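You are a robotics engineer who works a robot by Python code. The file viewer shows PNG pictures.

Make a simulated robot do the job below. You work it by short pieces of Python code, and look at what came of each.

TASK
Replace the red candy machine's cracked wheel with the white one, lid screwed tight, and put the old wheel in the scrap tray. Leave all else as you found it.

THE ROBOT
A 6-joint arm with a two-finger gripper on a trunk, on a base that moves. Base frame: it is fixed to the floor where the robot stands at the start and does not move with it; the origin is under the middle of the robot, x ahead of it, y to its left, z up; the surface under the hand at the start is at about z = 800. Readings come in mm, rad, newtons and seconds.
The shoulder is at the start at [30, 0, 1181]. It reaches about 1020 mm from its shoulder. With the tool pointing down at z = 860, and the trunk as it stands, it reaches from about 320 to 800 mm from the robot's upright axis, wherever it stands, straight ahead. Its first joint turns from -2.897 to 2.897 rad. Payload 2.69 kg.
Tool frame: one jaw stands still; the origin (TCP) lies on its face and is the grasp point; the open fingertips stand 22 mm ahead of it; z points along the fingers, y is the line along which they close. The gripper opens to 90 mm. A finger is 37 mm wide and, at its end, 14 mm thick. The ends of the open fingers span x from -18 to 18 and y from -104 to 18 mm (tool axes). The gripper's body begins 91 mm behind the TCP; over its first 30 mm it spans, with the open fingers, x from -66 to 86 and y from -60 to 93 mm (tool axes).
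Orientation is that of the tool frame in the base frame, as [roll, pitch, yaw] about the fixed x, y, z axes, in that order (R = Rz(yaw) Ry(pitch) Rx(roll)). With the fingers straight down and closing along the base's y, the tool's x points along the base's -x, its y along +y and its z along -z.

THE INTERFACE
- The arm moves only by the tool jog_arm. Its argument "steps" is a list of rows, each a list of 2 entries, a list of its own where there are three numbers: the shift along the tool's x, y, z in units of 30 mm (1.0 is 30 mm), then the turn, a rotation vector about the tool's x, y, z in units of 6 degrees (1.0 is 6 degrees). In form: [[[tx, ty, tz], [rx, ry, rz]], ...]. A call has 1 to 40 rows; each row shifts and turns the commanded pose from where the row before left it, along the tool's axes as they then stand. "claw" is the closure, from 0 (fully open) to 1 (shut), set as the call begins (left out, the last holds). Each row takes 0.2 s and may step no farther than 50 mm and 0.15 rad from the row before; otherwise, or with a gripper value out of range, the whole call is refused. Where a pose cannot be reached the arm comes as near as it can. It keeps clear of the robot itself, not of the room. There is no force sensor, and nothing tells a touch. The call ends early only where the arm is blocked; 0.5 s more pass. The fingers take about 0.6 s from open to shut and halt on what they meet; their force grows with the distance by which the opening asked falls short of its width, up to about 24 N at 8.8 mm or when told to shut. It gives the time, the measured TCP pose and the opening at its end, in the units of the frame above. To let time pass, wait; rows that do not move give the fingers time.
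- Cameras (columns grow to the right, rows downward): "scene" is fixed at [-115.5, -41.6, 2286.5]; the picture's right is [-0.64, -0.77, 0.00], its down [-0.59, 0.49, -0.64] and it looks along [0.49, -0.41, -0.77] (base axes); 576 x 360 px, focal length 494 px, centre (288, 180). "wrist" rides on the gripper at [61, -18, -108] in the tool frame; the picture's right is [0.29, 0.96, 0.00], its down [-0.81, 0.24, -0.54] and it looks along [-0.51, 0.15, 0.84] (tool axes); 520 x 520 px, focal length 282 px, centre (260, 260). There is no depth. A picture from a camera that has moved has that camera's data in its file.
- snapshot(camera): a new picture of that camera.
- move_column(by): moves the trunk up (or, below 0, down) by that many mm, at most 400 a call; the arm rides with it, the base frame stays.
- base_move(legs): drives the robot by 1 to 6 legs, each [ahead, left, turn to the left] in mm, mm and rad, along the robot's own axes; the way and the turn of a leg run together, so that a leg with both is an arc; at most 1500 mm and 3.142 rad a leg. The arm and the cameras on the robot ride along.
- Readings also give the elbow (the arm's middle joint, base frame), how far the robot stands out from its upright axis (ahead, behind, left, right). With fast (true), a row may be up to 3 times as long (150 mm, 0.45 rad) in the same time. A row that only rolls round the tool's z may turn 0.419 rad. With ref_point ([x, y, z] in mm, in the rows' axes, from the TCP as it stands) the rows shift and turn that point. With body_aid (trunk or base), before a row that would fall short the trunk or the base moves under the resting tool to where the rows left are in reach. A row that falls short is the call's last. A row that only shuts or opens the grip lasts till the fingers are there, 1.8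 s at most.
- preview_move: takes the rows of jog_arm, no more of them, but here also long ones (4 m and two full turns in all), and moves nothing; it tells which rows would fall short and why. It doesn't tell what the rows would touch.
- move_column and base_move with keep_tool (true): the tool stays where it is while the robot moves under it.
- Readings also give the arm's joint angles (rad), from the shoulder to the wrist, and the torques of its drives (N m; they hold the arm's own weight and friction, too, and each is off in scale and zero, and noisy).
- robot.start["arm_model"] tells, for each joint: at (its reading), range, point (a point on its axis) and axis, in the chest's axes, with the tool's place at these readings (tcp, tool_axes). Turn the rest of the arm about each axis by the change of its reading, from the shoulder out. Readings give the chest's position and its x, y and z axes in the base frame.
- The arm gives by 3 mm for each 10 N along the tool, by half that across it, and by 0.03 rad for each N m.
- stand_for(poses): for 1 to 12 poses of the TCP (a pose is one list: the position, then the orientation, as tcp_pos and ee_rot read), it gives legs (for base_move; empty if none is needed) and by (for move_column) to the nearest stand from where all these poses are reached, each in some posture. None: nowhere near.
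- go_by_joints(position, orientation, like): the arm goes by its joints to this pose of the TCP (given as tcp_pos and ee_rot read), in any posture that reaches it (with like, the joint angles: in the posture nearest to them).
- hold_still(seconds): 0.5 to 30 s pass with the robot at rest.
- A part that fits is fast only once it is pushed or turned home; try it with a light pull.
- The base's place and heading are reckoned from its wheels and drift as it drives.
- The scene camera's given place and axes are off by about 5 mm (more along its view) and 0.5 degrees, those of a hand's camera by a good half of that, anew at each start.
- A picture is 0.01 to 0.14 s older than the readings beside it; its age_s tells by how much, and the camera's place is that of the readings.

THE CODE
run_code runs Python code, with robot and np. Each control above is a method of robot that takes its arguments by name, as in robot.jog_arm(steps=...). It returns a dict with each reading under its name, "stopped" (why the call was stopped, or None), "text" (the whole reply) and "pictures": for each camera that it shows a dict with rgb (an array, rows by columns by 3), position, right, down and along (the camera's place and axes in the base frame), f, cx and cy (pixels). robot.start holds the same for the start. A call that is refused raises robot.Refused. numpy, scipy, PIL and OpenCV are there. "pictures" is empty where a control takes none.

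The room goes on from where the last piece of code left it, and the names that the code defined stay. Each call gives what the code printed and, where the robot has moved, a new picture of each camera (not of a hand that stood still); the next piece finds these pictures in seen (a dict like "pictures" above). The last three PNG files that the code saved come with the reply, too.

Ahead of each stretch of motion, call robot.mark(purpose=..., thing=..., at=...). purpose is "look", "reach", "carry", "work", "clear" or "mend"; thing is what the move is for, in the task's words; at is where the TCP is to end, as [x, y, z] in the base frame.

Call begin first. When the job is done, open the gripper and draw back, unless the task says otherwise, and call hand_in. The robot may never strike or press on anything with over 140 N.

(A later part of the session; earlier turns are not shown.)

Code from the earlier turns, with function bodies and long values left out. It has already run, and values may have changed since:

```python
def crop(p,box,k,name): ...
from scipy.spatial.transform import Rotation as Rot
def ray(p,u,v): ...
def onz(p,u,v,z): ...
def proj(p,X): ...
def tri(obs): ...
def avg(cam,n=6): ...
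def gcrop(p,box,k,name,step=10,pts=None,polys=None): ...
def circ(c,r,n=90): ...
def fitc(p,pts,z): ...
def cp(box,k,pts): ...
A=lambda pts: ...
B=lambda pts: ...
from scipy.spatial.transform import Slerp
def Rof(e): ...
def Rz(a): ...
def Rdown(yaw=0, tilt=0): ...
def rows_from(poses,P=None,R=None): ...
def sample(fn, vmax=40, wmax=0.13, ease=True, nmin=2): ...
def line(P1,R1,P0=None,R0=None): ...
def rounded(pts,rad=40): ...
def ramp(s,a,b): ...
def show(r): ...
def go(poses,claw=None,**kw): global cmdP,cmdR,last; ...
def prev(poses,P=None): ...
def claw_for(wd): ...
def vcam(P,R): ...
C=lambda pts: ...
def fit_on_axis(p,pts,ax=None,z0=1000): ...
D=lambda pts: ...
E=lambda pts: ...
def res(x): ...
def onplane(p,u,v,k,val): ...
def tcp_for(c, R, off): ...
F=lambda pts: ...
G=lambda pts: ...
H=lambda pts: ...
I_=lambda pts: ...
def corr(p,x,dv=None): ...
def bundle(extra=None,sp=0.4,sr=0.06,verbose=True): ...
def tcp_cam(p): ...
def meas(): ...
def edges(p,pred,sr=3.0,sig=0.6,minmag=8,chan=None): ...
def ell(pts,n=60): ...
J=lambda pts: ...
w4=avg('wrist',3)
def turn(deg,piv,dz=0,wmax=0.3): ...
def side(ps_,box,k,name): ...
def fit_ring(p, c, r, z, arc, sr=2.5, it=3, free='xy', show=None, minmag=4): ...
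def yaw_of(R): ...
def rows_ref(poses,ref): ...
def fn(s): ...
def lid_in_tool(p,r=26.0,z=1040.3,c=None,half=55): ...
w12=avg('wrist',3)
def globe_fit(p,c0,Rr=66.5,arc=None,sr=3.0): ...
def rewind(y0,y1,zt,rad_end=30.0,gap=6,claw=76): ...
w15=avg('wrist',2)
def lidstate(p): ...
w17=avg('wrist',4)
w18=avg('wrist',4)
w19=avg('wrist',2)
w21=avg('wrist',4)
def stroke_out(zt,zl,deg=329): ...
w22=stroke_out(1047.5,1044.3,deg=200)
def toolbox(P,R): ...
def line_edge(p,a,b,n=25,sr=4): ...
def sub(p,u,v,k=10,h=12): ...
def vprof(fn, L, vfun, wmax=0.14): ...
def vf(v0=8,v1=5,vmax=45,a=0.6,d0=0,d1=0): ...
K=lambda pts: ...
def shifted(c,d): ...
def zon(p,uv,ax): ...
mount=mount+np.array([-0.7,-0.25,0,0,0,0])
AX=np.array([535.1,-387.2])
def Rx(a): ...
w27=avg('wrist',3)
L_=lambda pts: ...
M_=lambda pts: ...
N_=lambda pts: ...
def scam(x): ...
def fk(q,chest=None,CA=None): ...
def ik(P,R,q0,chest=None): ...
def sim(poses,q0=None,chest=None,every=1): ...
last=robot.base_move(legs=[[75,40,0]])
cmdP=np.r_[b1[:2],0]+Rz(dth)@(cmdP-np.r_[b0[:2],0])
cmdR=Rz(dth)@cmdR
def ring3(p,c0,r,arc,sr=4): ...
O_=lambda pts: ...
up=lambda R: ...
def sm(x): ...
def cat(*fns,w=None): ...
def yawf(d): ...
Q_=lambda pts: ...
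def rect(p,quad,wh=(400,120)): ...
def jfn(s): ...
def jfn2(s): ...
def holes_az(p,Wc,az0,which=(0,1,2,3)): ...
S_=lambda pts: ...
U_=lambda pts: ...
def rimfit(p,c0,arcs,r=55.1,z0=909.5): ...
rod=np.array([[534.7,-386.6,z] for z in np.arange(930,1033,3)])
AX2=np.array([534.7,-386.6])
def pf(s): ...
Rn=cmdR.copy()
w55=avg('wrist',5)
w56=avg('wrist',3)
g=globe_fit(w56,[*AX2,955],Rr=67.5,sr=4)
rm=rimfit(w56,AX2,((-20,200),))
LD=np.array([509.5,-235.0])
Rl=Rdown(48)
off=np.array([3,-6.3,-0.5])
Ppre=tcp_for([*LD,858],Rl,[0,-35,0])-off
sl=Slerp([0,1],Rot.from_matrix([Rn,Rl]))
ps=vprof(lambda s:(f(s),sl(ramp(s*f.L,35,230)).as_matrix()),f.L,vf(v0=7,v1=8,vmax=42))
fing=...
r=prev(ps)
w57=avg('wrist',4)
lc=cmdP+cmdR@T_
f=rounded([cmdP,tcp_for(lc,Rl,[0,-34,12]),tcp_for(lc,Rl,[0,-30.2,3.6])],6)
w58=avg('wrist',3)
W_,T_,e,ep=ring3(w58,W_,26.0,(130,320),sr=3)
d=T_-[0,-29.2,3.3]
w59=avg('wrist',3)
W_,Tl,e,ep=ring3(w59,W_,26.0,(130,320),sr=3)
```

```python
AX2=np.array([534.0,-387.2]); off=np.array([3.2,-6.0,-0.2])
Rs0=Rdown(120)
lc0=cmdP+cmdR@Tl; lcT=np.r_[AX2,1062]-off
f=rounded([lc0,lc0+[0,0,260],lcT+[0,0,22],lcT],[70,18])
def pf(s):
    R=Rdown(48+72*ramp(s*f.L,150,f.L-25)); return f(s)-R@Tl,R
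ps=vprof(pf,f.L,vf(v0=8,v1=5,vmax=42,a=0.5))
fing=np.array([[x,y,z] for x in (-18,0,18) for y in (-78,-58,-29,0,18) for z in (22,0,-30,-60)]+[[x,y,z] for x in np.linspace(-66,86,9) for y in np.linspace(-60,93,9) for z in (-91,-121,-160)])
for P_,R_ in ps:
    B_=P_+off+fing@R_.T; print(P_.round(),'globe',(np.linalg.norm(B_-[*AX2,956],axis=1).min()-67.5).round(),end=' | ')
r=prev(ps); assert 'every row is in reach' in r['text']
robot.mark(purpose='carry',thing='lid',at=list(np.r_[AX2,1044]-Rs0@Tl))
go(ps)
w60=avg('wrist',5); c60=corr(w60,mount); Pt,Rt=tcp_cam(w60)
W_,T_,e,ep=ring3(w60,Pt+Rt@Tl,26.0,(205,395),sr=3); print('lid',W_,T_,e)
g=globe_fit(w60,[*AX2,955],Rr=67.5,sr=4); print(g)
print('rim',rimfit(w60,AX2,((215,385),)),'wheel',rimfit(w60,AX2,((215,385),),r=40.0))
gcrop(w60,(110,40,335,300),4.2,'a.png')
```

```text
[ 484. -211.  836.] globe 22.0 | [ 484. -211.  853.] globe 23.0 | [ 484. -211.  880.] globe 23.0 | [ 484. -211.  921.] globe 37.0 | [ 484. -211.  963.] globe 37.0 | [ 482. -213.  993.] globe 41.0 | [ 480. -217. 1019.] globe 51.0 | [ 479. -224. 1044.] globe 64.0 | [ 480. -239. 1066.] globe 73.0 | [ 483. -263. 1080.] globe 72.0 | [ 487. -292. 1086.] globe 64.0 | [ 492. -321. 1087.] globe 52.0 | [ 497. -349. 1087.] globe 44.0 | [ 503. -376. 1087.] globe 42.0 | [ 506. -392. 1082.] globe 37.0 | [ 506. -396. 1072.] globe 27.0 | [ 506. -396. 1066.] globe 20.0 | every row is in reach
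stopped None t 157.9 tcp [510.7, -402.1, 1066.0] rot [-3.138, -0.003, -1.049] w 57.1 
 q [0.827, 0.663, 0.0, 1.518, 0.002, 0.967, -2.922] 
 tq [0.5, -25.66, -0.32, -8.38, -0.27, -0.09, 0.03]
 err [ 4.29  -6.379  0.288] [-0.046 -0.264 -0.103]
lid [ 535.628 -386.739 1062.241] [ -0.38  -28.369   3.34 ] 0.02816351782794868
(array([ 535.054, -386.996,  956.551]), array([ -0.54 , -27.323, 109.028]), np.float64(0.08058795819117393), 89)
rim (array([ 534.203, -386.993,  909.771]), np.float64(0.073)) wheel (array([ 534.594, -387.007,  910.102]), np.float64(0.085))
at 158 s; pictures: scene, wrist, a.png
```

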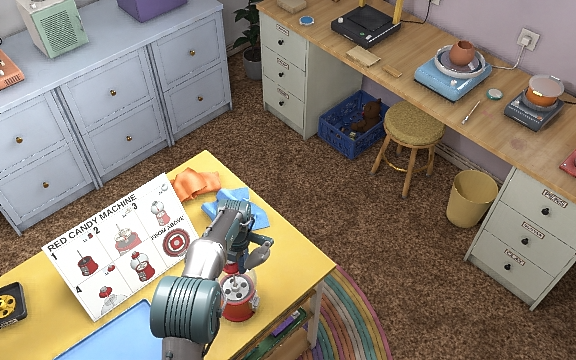

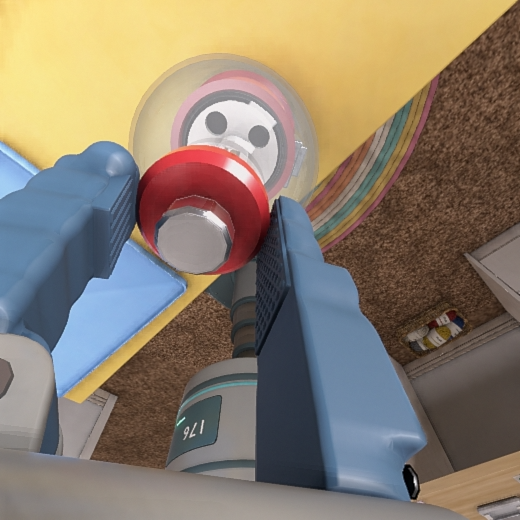

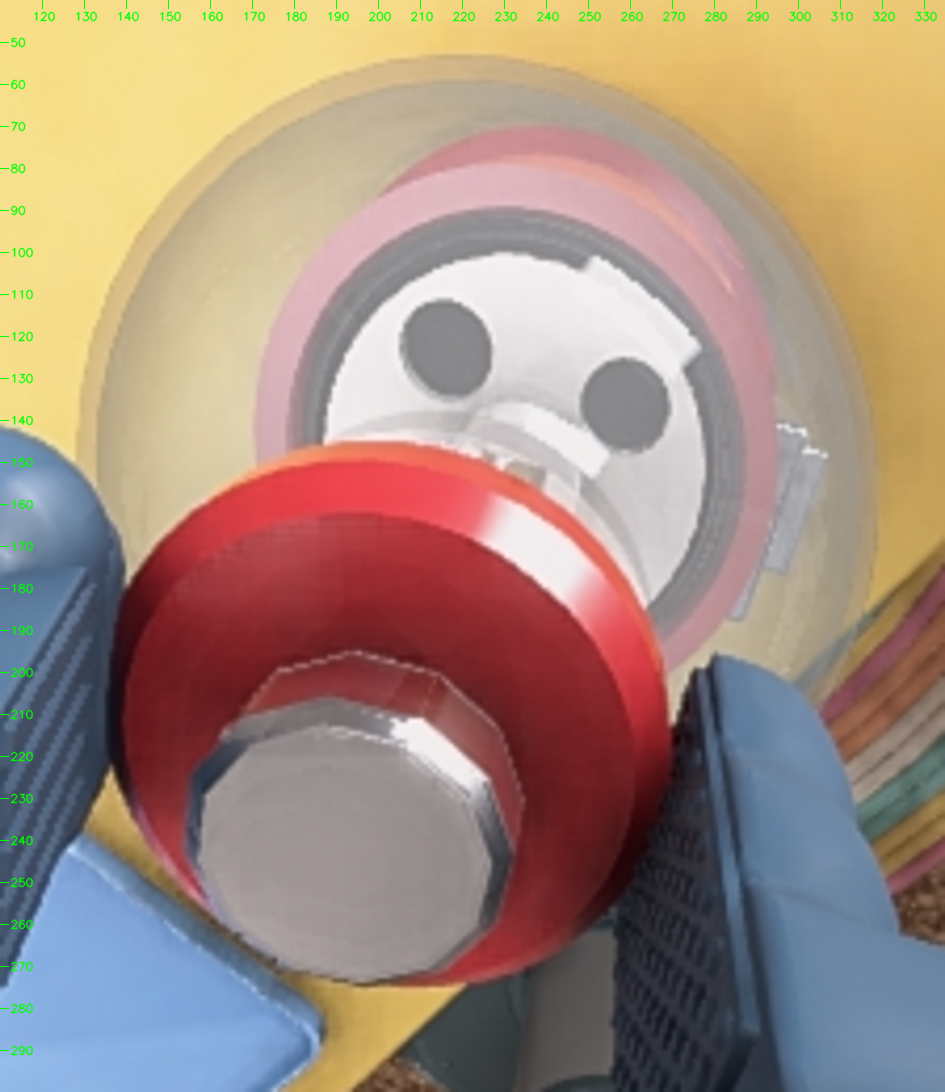

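```python
k=fit_ring(c60,W_[:2],12.35,W_[2]+19.4,(0,354),sr=2.5); print('knob-ring',k[0]-W_[:2],k[3])
for nm,p,z,c0 in (('w21',w21,1043.4,[535.3,-386.0]),('w18',w18,1043.2,[534.8,-387.3])):
    a=ring3(p,[*c0,z],26.0,(215,400),sr=3); k=fit_ring(corr(p,mount),a[0][:2],12.35,a[0][2]+19.4,(0,354),sr=2.5); gg=globe_fit(p,[*AX,956],Rr=67.5); rr=rimfit(p,AX,((215,385),))
    print(nm,'knob-ring',k[0]-a[0][:2],'lid-globe',a[0]-gg[0],'lid-rim',a[0]-rr[0])
print('now lid-globe',W_-g[0])
f=rounded([cmdP,cmdP+[-1.1,0.1,-4],cmdP+[-1.1,0.1,-18]],2)
go(vprof(lambda s:(f(s),Rs0),f.L,vf(v0=3,v1=2,vmax=4)))
def lidnow(p,zg=None):
    Pt,Rt=tcp_cam(p); az=yaw_of(Rt)+180
    a=ring3(p,Pt+Rt@[-0.4,-28.6,Tl[2] if zg is None else zg],26.0,(az-95,az+95),sr=3.5); gg=globe_fit(p,[*AX2,956],Rr=67.5); rr=rimfit(p,AX2,((az-85,az+85),))
    print('lid',a[0],'tool',a[1],round(a[2],2),'| lid-globe',a[0]-gg[0],round(gg[2],2),'| lid-rim',a[0]-rr[0],rr[1]); return a
w61=avg('wrist',5); lidnow(w61)
side([w21,w61],(100,40,335,290),3.2,'a.png')
```

```text
knob-ring [ 0.115 -0.501] 0.43383206665682206
w21 knob-ring [-0.031  0.194] lid-globe [-0.531  0.62  88.637] lid-rim [  0.036  -0.069 133.327]
w18 knob-ring [0.054 0.211] lid-globe [-0.582  0.486 87.586] lid-rim [ -0.089  -0.2   132.814]
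now lid-globe [  0.574   0.257 105.69 ]
stopped None t 159.2 tcp [507.7, -403.0, 1050.2] rot [-3.138, -0.006, -1.049] w 57.1 
 q [0.831, 0.679, 0.0, 1.536, 0.005, 0.93, -2.927] 
 tq [1.01, -20.31, 0.31, -5.15, -0.23, 0.36, -0.18]
 err [ 2.39  -7.379  2.488] [-0.195 -0.35  -0.103]
lid [ 533.208 -387.171 1047.08 ] tool [ -0.366 -28.342   3.175] 0.03 | lid-globe [-1.455  0.249 91.08 ] 0.07 | lid-rim [ -0.467   0.256 137.362] 0.079
at 159 s; pictures: scene, wrist, a.png
```

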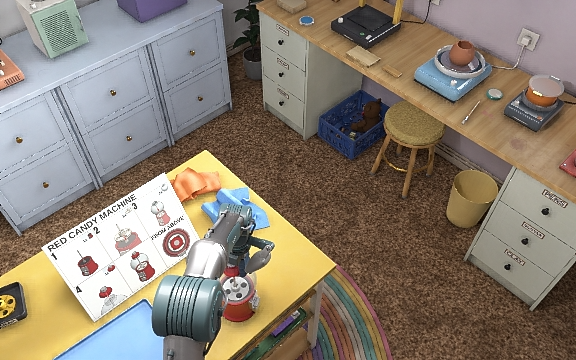

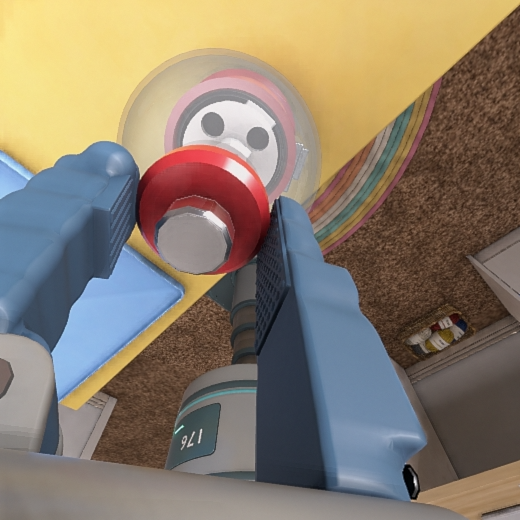

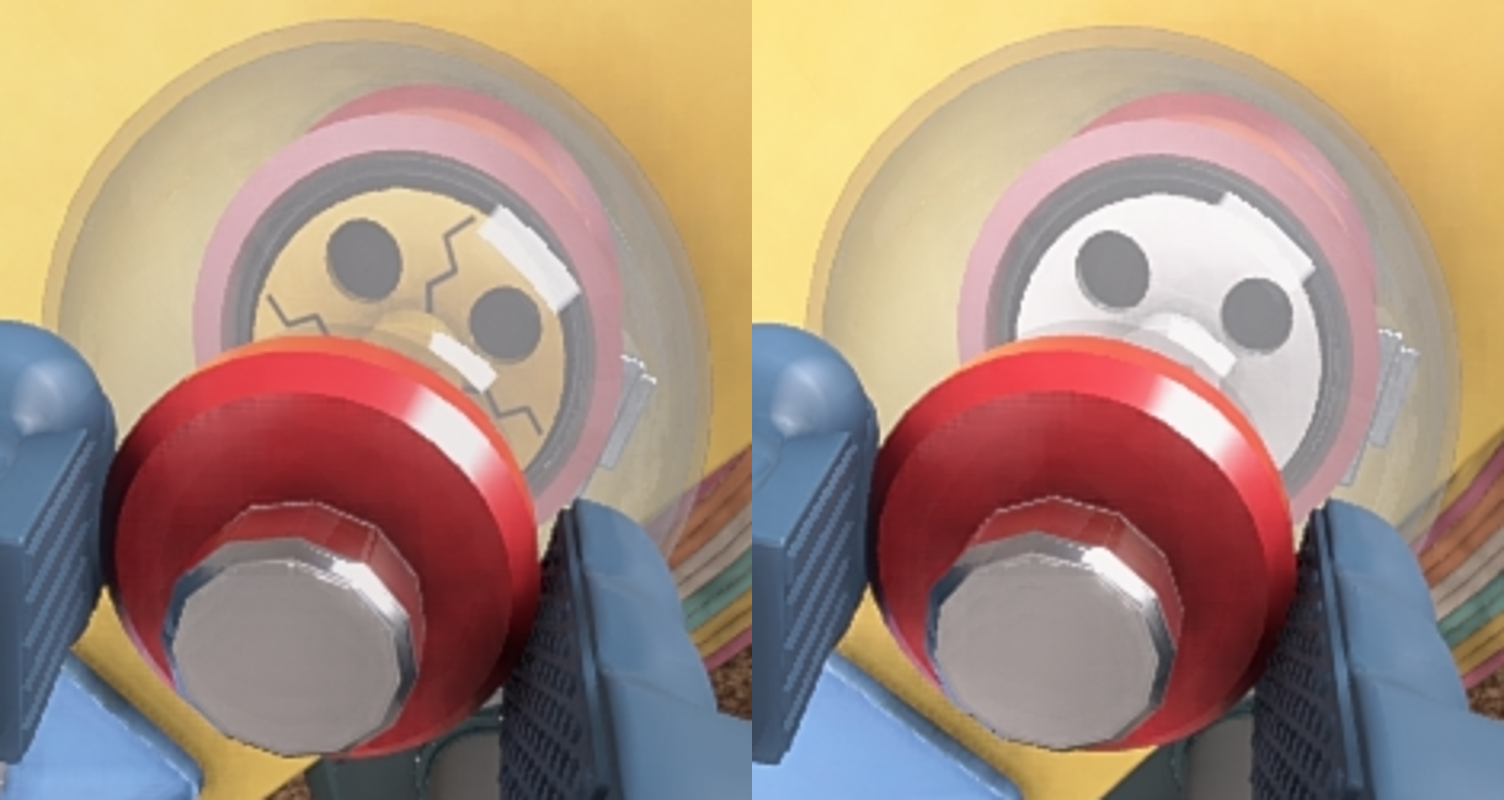

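```python
robot.mark(purpose='work',thing='lid',at=[534,-359,1044])
piv=[-0.4,-28.4,0]
P_,R_=cmdP.copy(),cmdR.copy(); c=P_+R_@np.array(piv)
ps=sample(lambda s:(c+Rz(-85*s)@(P_-c)+np.array([0.8,0,0])*ramp(s,0,0.15)+[0,0,-1.0*s],Rz(-85*s)@R_),wmax=0.13)
go(ps)
w62=avg('wrist',5); lidnow(w62)
for p in (w12,w17): lidnow(p,3)
side([w17,w62],(100,40,335,290),3.2,'a.png')
```

```text
stopped None t 162.3 tcp [517.4, -364.4, 1048.0] rot [-3.139, -0.003, -2.529] w 57.1 
 q [0.775, 0.637, 0.0, 1.618, -0.005, 0.894, -1.384] 
 tq [1.61, -21.63, 0.23, -5.64, -0.34, 1.08, 0.0]
 err [ 3.512 -6.36   1.288] [-0.22   0.055  0.099]
lid [ 533.301 -387.504 1045.128] tool [ -0.28  -28.271   3.199] 0.05 | lid-globe [-0.084 -0.14  88.344] 0.11 | lid-rim [  0.142  -0.07  134.576] 0.095
lid [ 534.81  -386.541 1042.333] tool [ -0.446 -28.845   2.795] 0.05 | lid-globe [ 0.318  0.249 85.822] 0.11 | lid-rim [  0.147  -0.125 132.399] 0.078
lid [ 536.067 -387.653 1043.414] tool [ -0.71  -28.855   2.056] 0.05 | lid-globe [ 0.15   0.423 86.818] 0.11 | lid-rim [ -0.145   0.201 133.638] 0.051
at 162 s; pictures: scene, wrist, a.png
```

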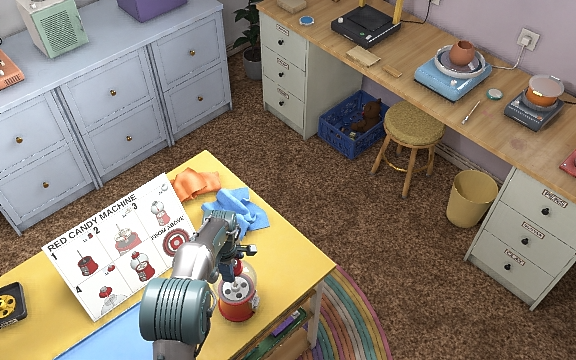

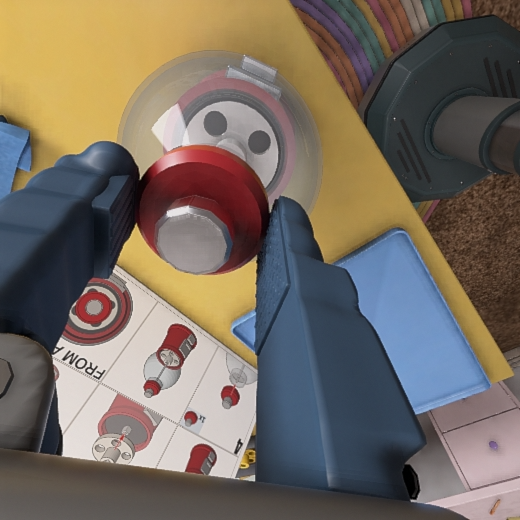

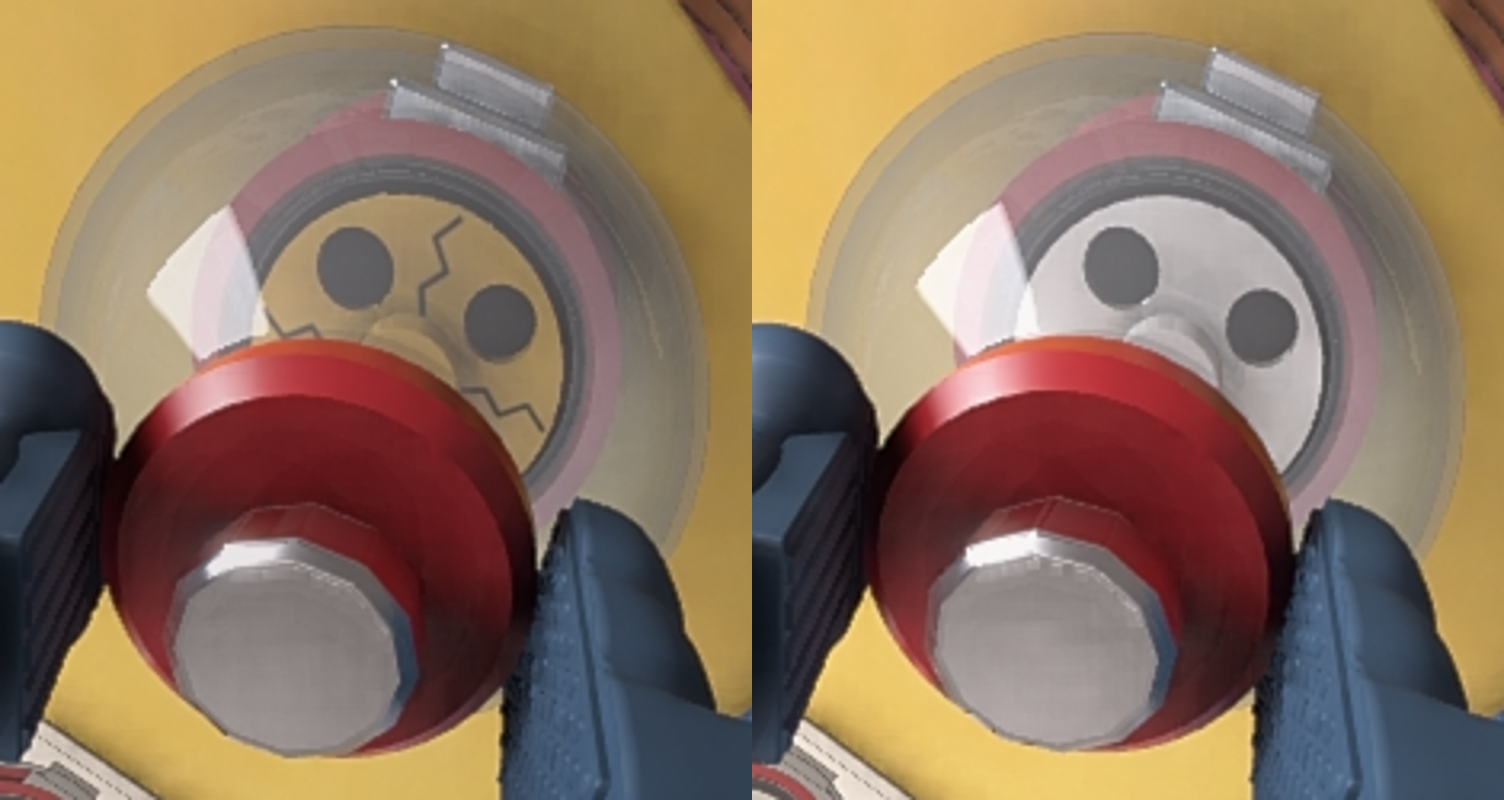

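```python
go(turn(-243,[-0.3,-28.3,0],dz=-0.6,wmax=0.2),fast=True)
w63=avg('wrist',5); lidnow(w63)
for p in (w15,w19): lidnow(p,2)
side([w15,w63],(100,40,335,290),3.2,'a.png')
```

```text
stopped None t 167.3 tcp [520.1, -413.4, 1047.0] rot [-3.139, -0.005, -0.498] w 56.8 
 q [0.829, 0.716, 0.0, 1.471, 0.002, 0.958, 2.81] 
 tq [0.21, -24.12, 0.4, -5.41, -0.09, 1.07, -0.03]
 err [ 2.756 -7.222  0.888] [-0.005 -0.323 -0.533]
lid [ 533.111 -387.447 1043.402] tool [ -0.339 -28.332   3.346] 0.05 | lid-globe [-0.921  0.166 87.701] 0.09 | lid-rim [  0.12    0.11  134.008] 0.039
lid [ 533.827 -387.583 1043.621] tool [ -0.758 -29.009   1.815] 0.04 | lid-globe [-0.633  0.584 86.302] 0.08 | lid-rim [  0.034   0.082 132.711] 0.063
lid [ 534.721 -385.995 1043.847] tool [ -0.359 -29.653   1.15 ] 0.05 | lid-globe [-0.056  1.312 92.762] 0.11 | lid-rim [  0.076  -0.473 133.801] 0.053
at 167 s; pictures: scene, wrist, a.png
```

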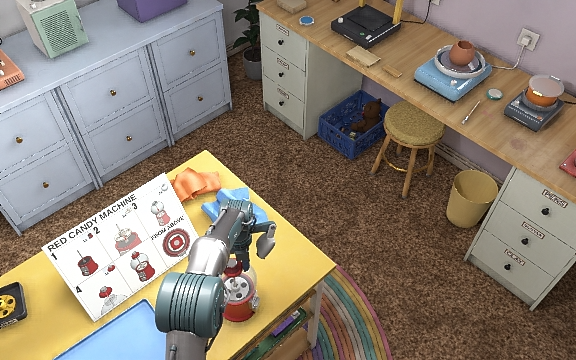

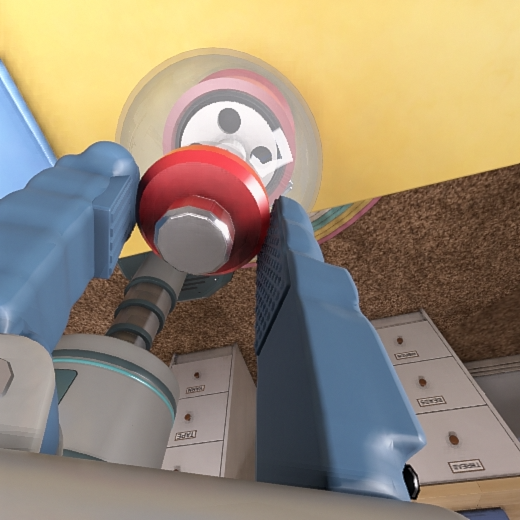

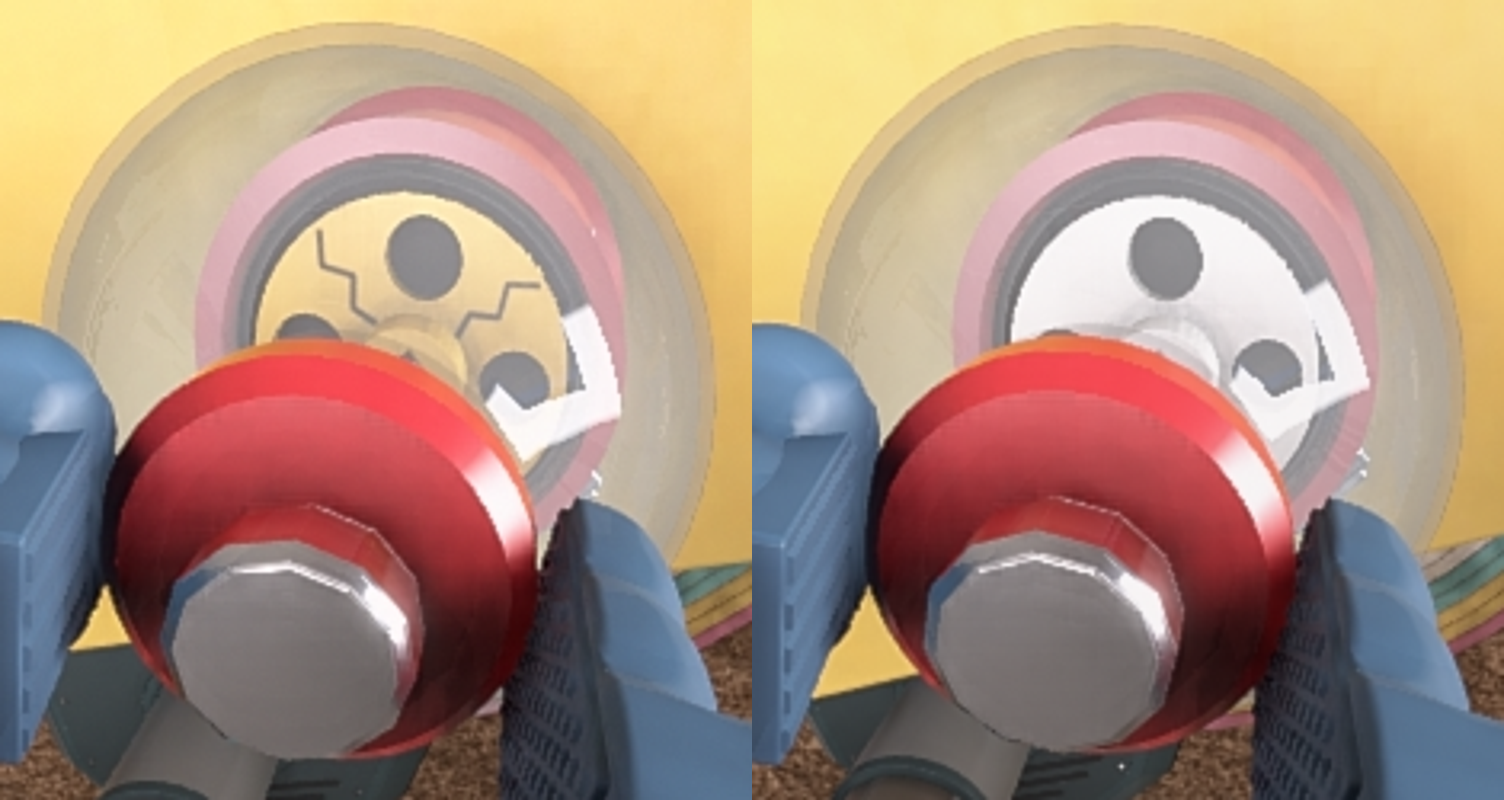

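```python
def rewind_in(y0,y1,dz=0.5):
    c0=cmdP+cmdR@np.array([-0.3,-28.3,0])+[0,0,dz]
    def fn(s):
        R=Rdown(y0+(y1-y0)*s); rad=28.3+7*ramp(s,0,0.08)-6.0*ramp(s,0.92,1.0)
        return c0-R@np.array([-0.3,-rad,0]),R
    ps=[(cmdP+[0,0,dz],cmdR.copy())]*2+sample(fn,wmax=0.3,vmax=20)
    robot.mark(purpose='reach',thing='lid',at=list(ps[-1][0]+off))
    return go(ps,claw=claw_for(72),fast=True)
def stroke_in(y0,deg,y1=119):
    rewind_in(y0,y1)
    p=avg('wrist',3); a=lidnow(p,3)
    d=a[1]-[-0.2,-28.9,3.6]; print('corr',d); assert np.linalg.norm(d)<4 and a[2]<0.12
    robot.mark(purpose='work',thing='lid',at=list(cmdP+off))
    Pn=cmdP+cmdR@d; R_=cmdR.copy(); c=Pn+R_@np.array([-0.2,-28.6,0])
    ps=[(Pn,R_)]*4+sample(lambda s:(c+Rz(-deg*s)@(Pn-c)+[0,0,-0.8*ramp(s,0,0.2)-deg/360*s],Rz(-deg*s)@R_),wmax=0.22)
    go(ps,claw=1.0,fast=True)
    p=avg('wrist',4); lidnow(p,3.5); return p
print(yaw_of(cmdR))
w64=stroke_in(-208,327)
side([w63,w64],(100,40,335,290),3.2,'a.png')
```

```text
151.99999999999997
stopped None t 172.8 tcp [505.9, -401.9, 1048.3] rot [-3.14, 0.001, -1.066] w 71.8 
 q [0.831, 0.681, 0.0, 1.538, 0.0, 0.93, -2.906] 
 tq [1.03, -25.75, 0.04, -8.27, -0.27, -0.15, 0.1]
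 err [ 1.015 -6.382  1.688] [ 0.094 -0.052 -0.077]
lid [ 533.835 -387.368 1043.297] tool [  0.074 -29.488   3.451] 0.05 | lid-globe [-0.795  0.391 88.246] 0.07 | lid-rim [  0.057   0.282 133.935] 0.086
corr [ 0.274 -0.588 -0.149]
stopped None t 180.2 tcp [518.9, -413.0, 1046.5] rot [3.141, -0.004, -0.499] w 57.9 
 q [0.829, 0.714, 0.0, 1.478, 0.002, 0.953, 2.81] 
 tq [-0.8, -23.78, -0.54, -6.07, 0.37, 0.68, 0.0]
 err [ 1.702 -6.222  1.448] [-0.139 -0.186 -0.591]
lid [ 533.018 -387.05  1042.442] tool [  0.764 -28.855   3.183] 0.04 | lid-globe [-1.079  0.161 86.954] 0.07 | lid-rim [ -0.165   0.034 133.48 ] 0.082
at 180 s; pictures: scene, wrist, a.png
```

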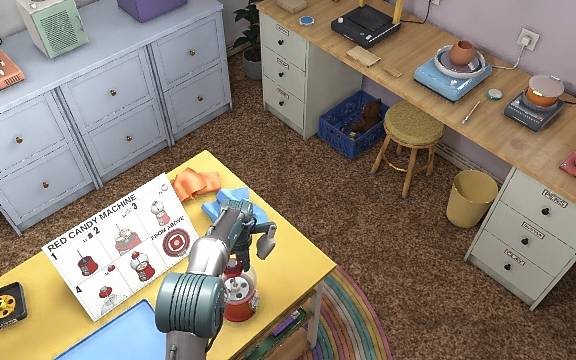

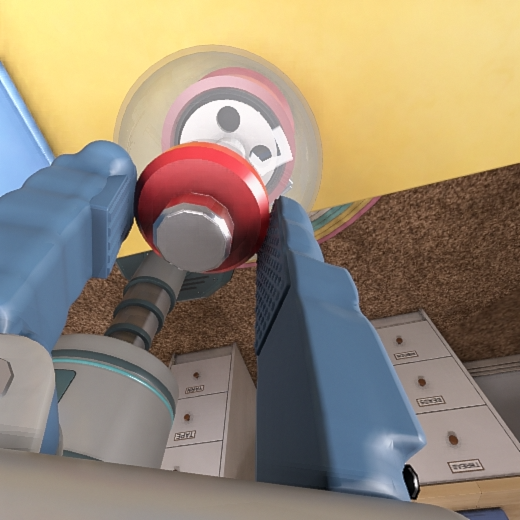

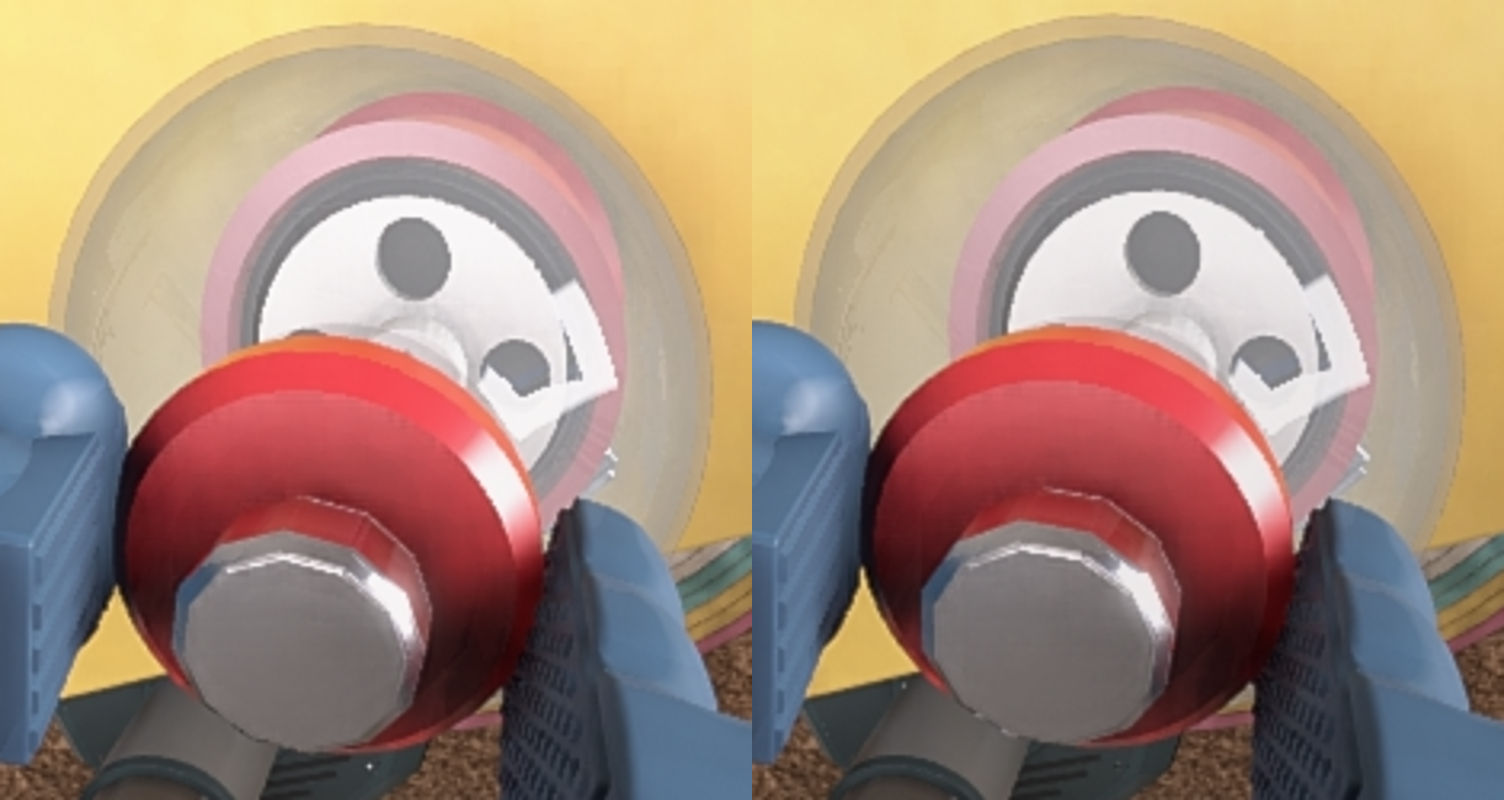

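```python
w65=stroke_in(-208,327)
side([w64,w65],(100,40,335,290),3.2,'a.png')
```

```text
stopped None t 185.4 tcp [506.7, -402.7, 1044.6] rot [-3.139, 0.005, -1.069] w 71.9 
 q [0.833, 0.684, 0.0, 1.538, 0.002, 0.93, -2.908] 
 tq [0.84, -25.21, 0.57, -7.61, -0.21, -0.09, 0.0]
 err [ 1.962 -6.583 -0.952] [ 0.323  0.008 -0.25 ]
lid [ 532.484 -388.015 1043.364] tool [  0.775 -30.186   2.164] 0.04 | lid-globe [-0.838  0.339 87.794] 0.06 | lid-rim [  0.051   0.165 133.172] 0.053
corr [ 0.975 -1.286 -1.436]
stopped None t 192.2 tcp [518.8, -414.9, 1046.1] rot [3.141, -0.003, -0.492] w 58.5 
 q [0.829, 0.721, 0.0, 1.47, 0.0, 0.958, 2.805] 
 tq [0.01, -26.78, -0.2, -9.46, 0.25, -0.41, 0.1]
 err [ 0.797 -7.248  0.821] [-0.111 -0.136 -0.19 ]
lid [ 533.668 -387.546 1041.348] tool [ -0.03  -28.993   3.484] 0.05 | lid-globe [-1.14   0.091 86.316] 0.08 | lid-rim [ -0.154  -0.027 132.258] 0.06
at 192 s; pictures: scene, wrist, a.png
```

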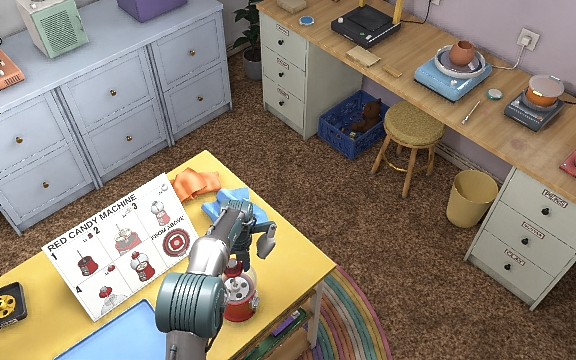

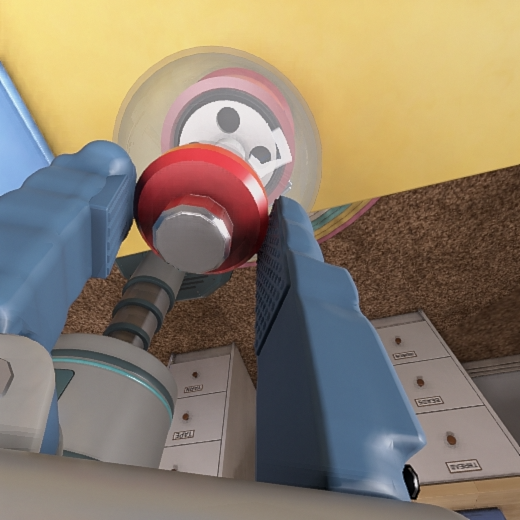

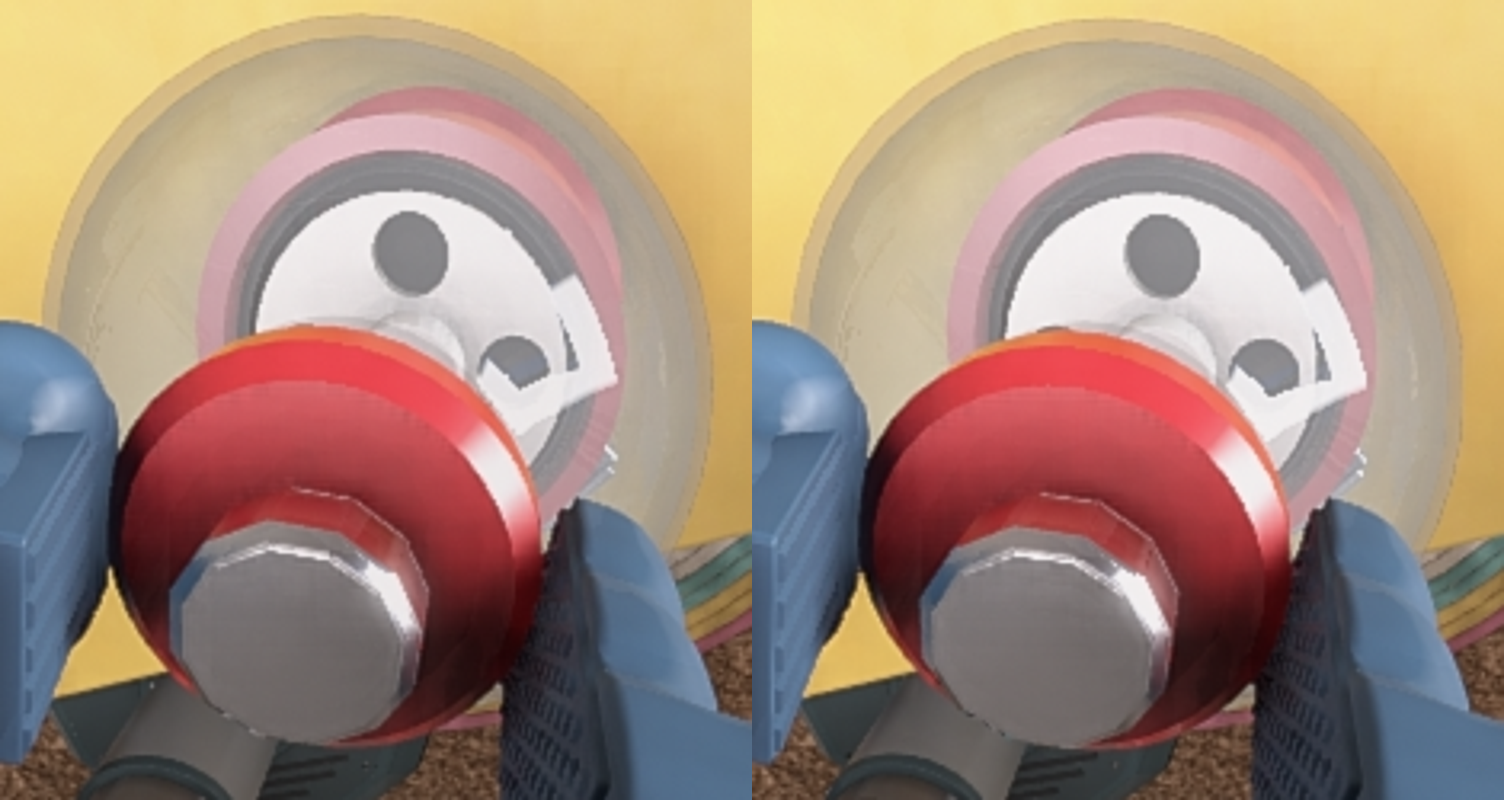

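```python
def wheel_az(p):
    cc=corr(p,mount); Pt,Rt=tcp_cam(p); az=yaw_of(Rt)+180
    wc=rimfit(p,AX2,((az-85,az+85),),r=40.0)[0]
    k=int(np.round((az+15-75.3)/90)); a0=75.3+90*k
    c0=wc[:2]+26.5*np.array([np.cos(np.radians(a0)),np.sin(np.radians(a0))])
    r=fit_ring(cc,c0,9.2,wc[2],(a0-130,a0+130),sr=4); d=r[0]-wc[:2]
    return round((np.degrees(np.arctan2(d[1],d[0]))-a0+180)%360-180,1),round(r[3],2)
print('ref'); lidnow(w4,29); print(wheel_az(w65))
w66=stroke_in(-208,255); print(wheel_az(w66))
tot=982+255
def feel(nmax,step=24):
    global tot,wl
    for i in range(nmax):
        if abs(last['joint torques'][6])>0.4: break
        go(turn(-step,[-0.2,-28.7,0],dz=-step/360,wmax=0.14)); tot+=step
        wl=avg('wrist',2); a=wheel_az(wl); print('TOTAL',tot,'tq7',last['joint torques'][6],'wheel az',a)
        if abs(a[0])>3 or a[1]>0.5: break
feel(3)
lidnow(wl,3.5)
side([w65,wl],(100,40,335,290),3.2,'a.png')
```

```text
ref
lid [ 539.117 -374.565 1041.078] tool [ -0.802 -27.642  27.588] 0.22 | lid-globe [ 4.453 12.686 85.282] 0.06 | lid-rim [  4.945  12.545 132.088] 0.072
(np.float64(-0.2), np.float64(0.07))
stopped None t 197.4 tcp [507.1, -402.8, 1046.9] rot [3.139, 0.001, -1.065] w 72.2 
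 q [0.831, 0.686, 0.0, 1.532, -0.003, 0.929, -2.904] 
 tq [-0.45, -24.99, 0.04, -8.08, 0.11, -0.24, 0.06]
 err [ 1.557 -5.809  1.121] [-0.022  0.158 -0.02 ]
lid [ 532.627 -386.175 1040.782] tool [ -1.256 -29.433   3.923] 0.04 | lid-globe [-0.94   0.259 86.608] 0.07 | lid-rim [  0.167   0.311 130.189] 0.139
corr [-1.056 -0.533  0.323]
stopped None t 203.0 tcp [553.2, -410.4, 1046.2] rot [3.138, -0.004, 0.758] w 58.5 
 q [0.787, 0.763, 0.0, 1.386, 0.003, 0.997, 1.595] 
 tq [1.64, -26.72, 0.04, -6.31, -0.48, 1.5, -0.1]
 err [ 2.775 -8.197  2.252] [ 0.01  -0.308 -0.57 ]
lid [ 532.896 -386.721 1042.34 ] tool [ -0.367 -29.039   3.708] 0.04 | lid-globe [-1.016 -0.663 85.294] 0.05 | lid-rim [  0.019   0.167 131.732] 0.049
(np.float64(-0.1), np.float64(0.06))
stopped None t 204.3 tcp [542.3, -415.9, 1045.9] rot [3.136, -0.006, 0.338] w 58.5 
 q [0.806, 0.752, 0.0, 1.407, 0.003, 0.983, 1.997] 
 tq [1.08, -25.52, 0.18, -6.41, -0.51, 1.33, -0.13]
 err [ 1.951 -7.303  2.019] [-0.186 -0.432 -0.635]
TOTAL 1261 tq7 -0.13 wheel az (np.float64(-0.1), np.float64(0.05))
stopped None t 205.6 tcp [531.8, -418.4, 1045.9] rot [3.14, -0.005, -0.078] w 59.0 
 q [0.82, 0.742, 0.0, 1.428, 0.002, 0.976, 2.4] 
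 tq [2.21, -27.25, -0.41, -6.97, -0.67, 1.14, -0.09]
 err [ 3.258 -8.059  2.086] [-0.112 -0.279 -0.469]
TOTAL 1285 tq7 -0.09 wheel az (np.float64(-0.5), np.float64(0.08))
stopped None t 207.0 tcp [519.3, -413.2, 1045.2] rot [3.14, -0.005, -0.503] w 59.0 
 q [0.829, 0.716, 0.0, 1.477, -0.002, 0.953, 2.817] 
 tq [1.43, -25.6, 0.04, -6.5, -0.16, 1.57, -0.26]
 err [ 2.252 -6.069  1.452] [-0.217 -0.209 -0.82 ]
TOTAL 1309 tq7 -0.26 wheel az (np.float64(-0.4), np.float64(0.1))
lid [ 534.541 -386.955 1041.957] tool [ -0.403 -29.11    3.677] 0.04 | lid-globe [-0.508  1.088 90.927] 0.1 | lid-rim [ -0.233   0.008 131.184] 0.068
at 207 s; pictures: scene, wrist, a.png
```

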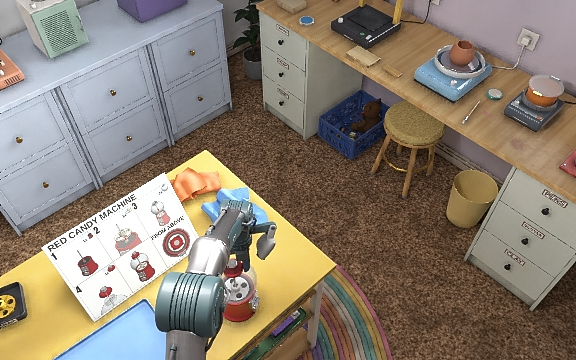

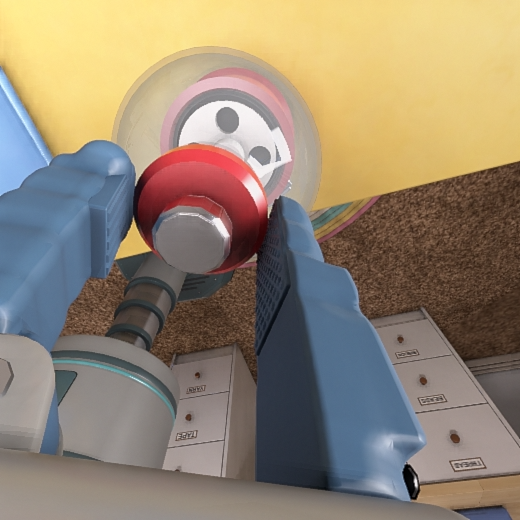

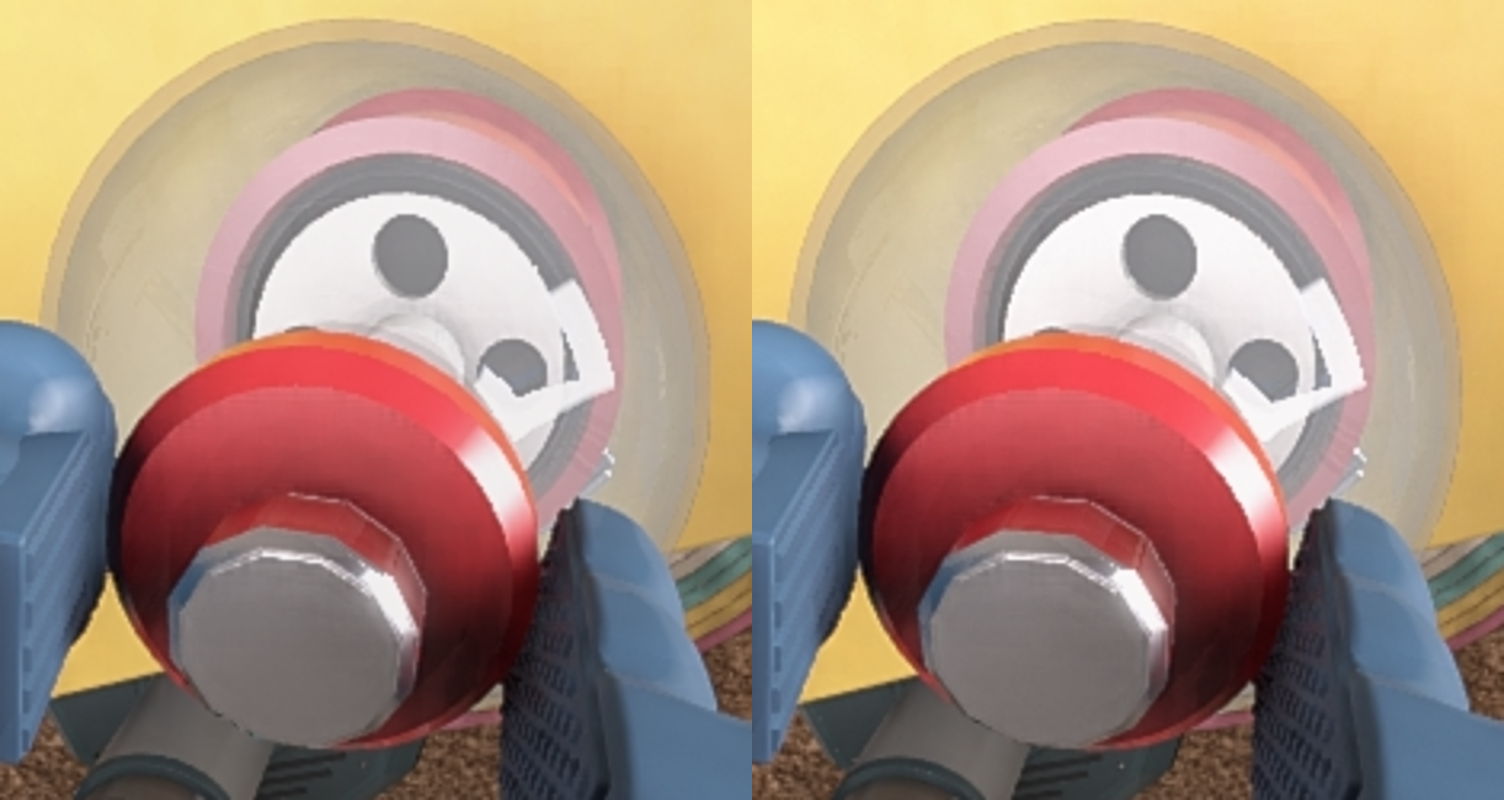

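```python
w67=wl
rewind_in(-208,50)
p=avg('wrist',3); a=lidnow(p,3)
d=a[1]-[-0.2,-29.0,4.0]; print('corr',d); assert np.linalg.norm(d)<4 and a[2]<0.12
robot.mark(purpose='work',thing='lid',at=list(cmdP+off))
go([(cmdP+cmdR@d,cmdR.copy())]*4,claw=1.0)
w68=avg('wrist',3)
shots=[w68]
def feel(nmax,step=24):
    global tot,wl
    for i in range(nmax):
        go(turn(-step,[-0.2,-28.9,0],dz=-step/360,wmax=0.14)); tot+=step
        wl=avg('wrist',2); shots.append(wl); a=wheel_az(wl); print('TOTAL',tot,'tq7',last['joint torques'][6],'wheel az',a)
        if abs(a[0])>3 or a[1]>0.5 or abs(last['joint torques'][6])>0.4: break
feel(6)
lidnow(wl,3.5)
side([shots[-2],wl],(100,40,335,290),3.2,'a.png')
```

```text
stopped None t 211.7 tcp [508.2, -370.6, 1046.2] rot [3.142, 0.001, -2.276] w 72.6 
 q [0.792, 0.637, 0.0, 1.623, 0.002, 0.888, -1.658] 
 tq [1.15, -23.72, 0.19, -8.13, -0.33, 0.01, -0.01]
 err [ 0.769 -7.201  1.952] [ 0.029 -0.055 -0.405]
lid [ 532.778 -388.557 1041.494] tool [ -1.688 -29.926   4.518] 0.04 | lid-globe [ 0.002  0.1   85.223] 0.13 | lid-rim [ -0.      0.157 131.825] 0.099
corr [-1.488 -0.926  0.518]
stopped None t 212.9 tcp [510.7, -369.4, 1045.5] rot [-3.139, 0.0, -2.277] w 58.4 
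 q [0.789, 0.639, 0.0, 1.621, 0.0, 0.888, -1.653] 
 tq [0.82, -23.09, -0.85, -8.05, -0.18, -0.25, -0.01]
 err [ 1.604 -6.546  1.77 ] [-0.096 -0.113 -0.462]
stopped None t 214.3 tcp [520.3, -362.8, 1047.0] rot [-3.14, -0.001, -2.689] w 58.4 
 q [0.768, 0.641, 0.0, 1.62, -0.003, 0.888, -1.218] 
 tq [0.74, -25.31, 0.0, -6.8, -0.14, 0.72, 0.11]
 err [ 1.785 -7.41   3.337] [-0.107  0.012 -0.068]
TOTAL 1333 tq7 0.11 wheel az (np.float64(-0.2), np.float64(0.07))
stopped None t 215.7 tcp [531.5, -358.4, 1044.8] rot [-3.139, -0.004, -3.107] w 58.4 
 q [0.749, 0.656, 0.0, 1.59, -0.005, 0.904, -0.778] 
 tq [0.26, -22.66, 0.29, -7.09, -0.23, 0.23, 0.02]
 err [ 1.345 -5.998  1.204] [-0.156  0.224 -0.018]
TOTAL 1357 tq7 0.02 wheel az (np.float64(-0.3), np.float64(0.07))
stopped None t 217.0 tcp [544.5, -361.6, 1046.3] rot [-3.139, -0.003, 2.756] w 58.4 
 q [0.738, 0.677, 0.0, 1.548, -0.005, 0.925, -0.349] 
 tq [-0.24, -25.59, -0.6, -7.63, 0.29, 0.51, -0.01]
 err [ 2.496 -7.193  2.77 ] [-0.073  0.215 -0.093]
TOTAL 1381 tq7 -0.01 wheel az (np.float64(-0.5), np.float64(0.04))
stopped None t 218.2 tcp [553.7, -368.0, 1047.1] rot [-3.139, 0.001, 2.338] w 58.4 
 q [0.737, 0.705, 0.0, 1.499, -0.003, 0.948, 0.07] 
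 tq [0.56, -24.77, -0.47, -7.51, 0.09, 0.83, 0.04]
 err [ 1.686 -6.942  3.637] [-0.144  0.067 -0.043]
TOTAL 1405 tq7 0.04 wheel az (np.float64(-0.3), np.float64(0.05))
stopped None t 219.4 tcp [561.5, -377.6, 1045.8] rot [-3.139, 0.001, 1.921] w 58.4 
 q [0.742, 0.731, 0.0, 1.45, -0.002, 0.97, 0.48] 
 tq [1.14, -25.48, 0.25, -7.77, 0.06, 0.39, 0.15]
 err [ 3.048 -6.395  2.404] [-0.105  0.12   0.065]
TOTAL 1429 tq7 0.15 wheel az (np.float64(-0.2), np.float64(0.07))
stopped None t 220.7 tcp [562.1, -389.7, 1045.3] rot [3.138, 0.002, 1.495] w 57.8 
 q [0.754, 0.749, 0.0, 1.415, 0.0, 0.983, 0.892] 
 tq [0.9, -27.79, 0.18, -9.7, -0.31, -0.41, 0.08]
 err [ 1.893 -6.606  1.97 ] [-0.129 -0.197 -0.343]
TOTAL 1453 tq7 0.08 wheel az (np.float64(-0.3), np.float64(0.05))
lid [ 534.684 -388.378 1039.83 ] tool [ -1.511 -28.522   4.313] 0.05 | lid-globe [-0.707 -0.904 84.609] 0.11 | lid-rim [ -0.164   0.051 131.049] 0.061
at 221 s; pictures: scene, wrist, a.png
```

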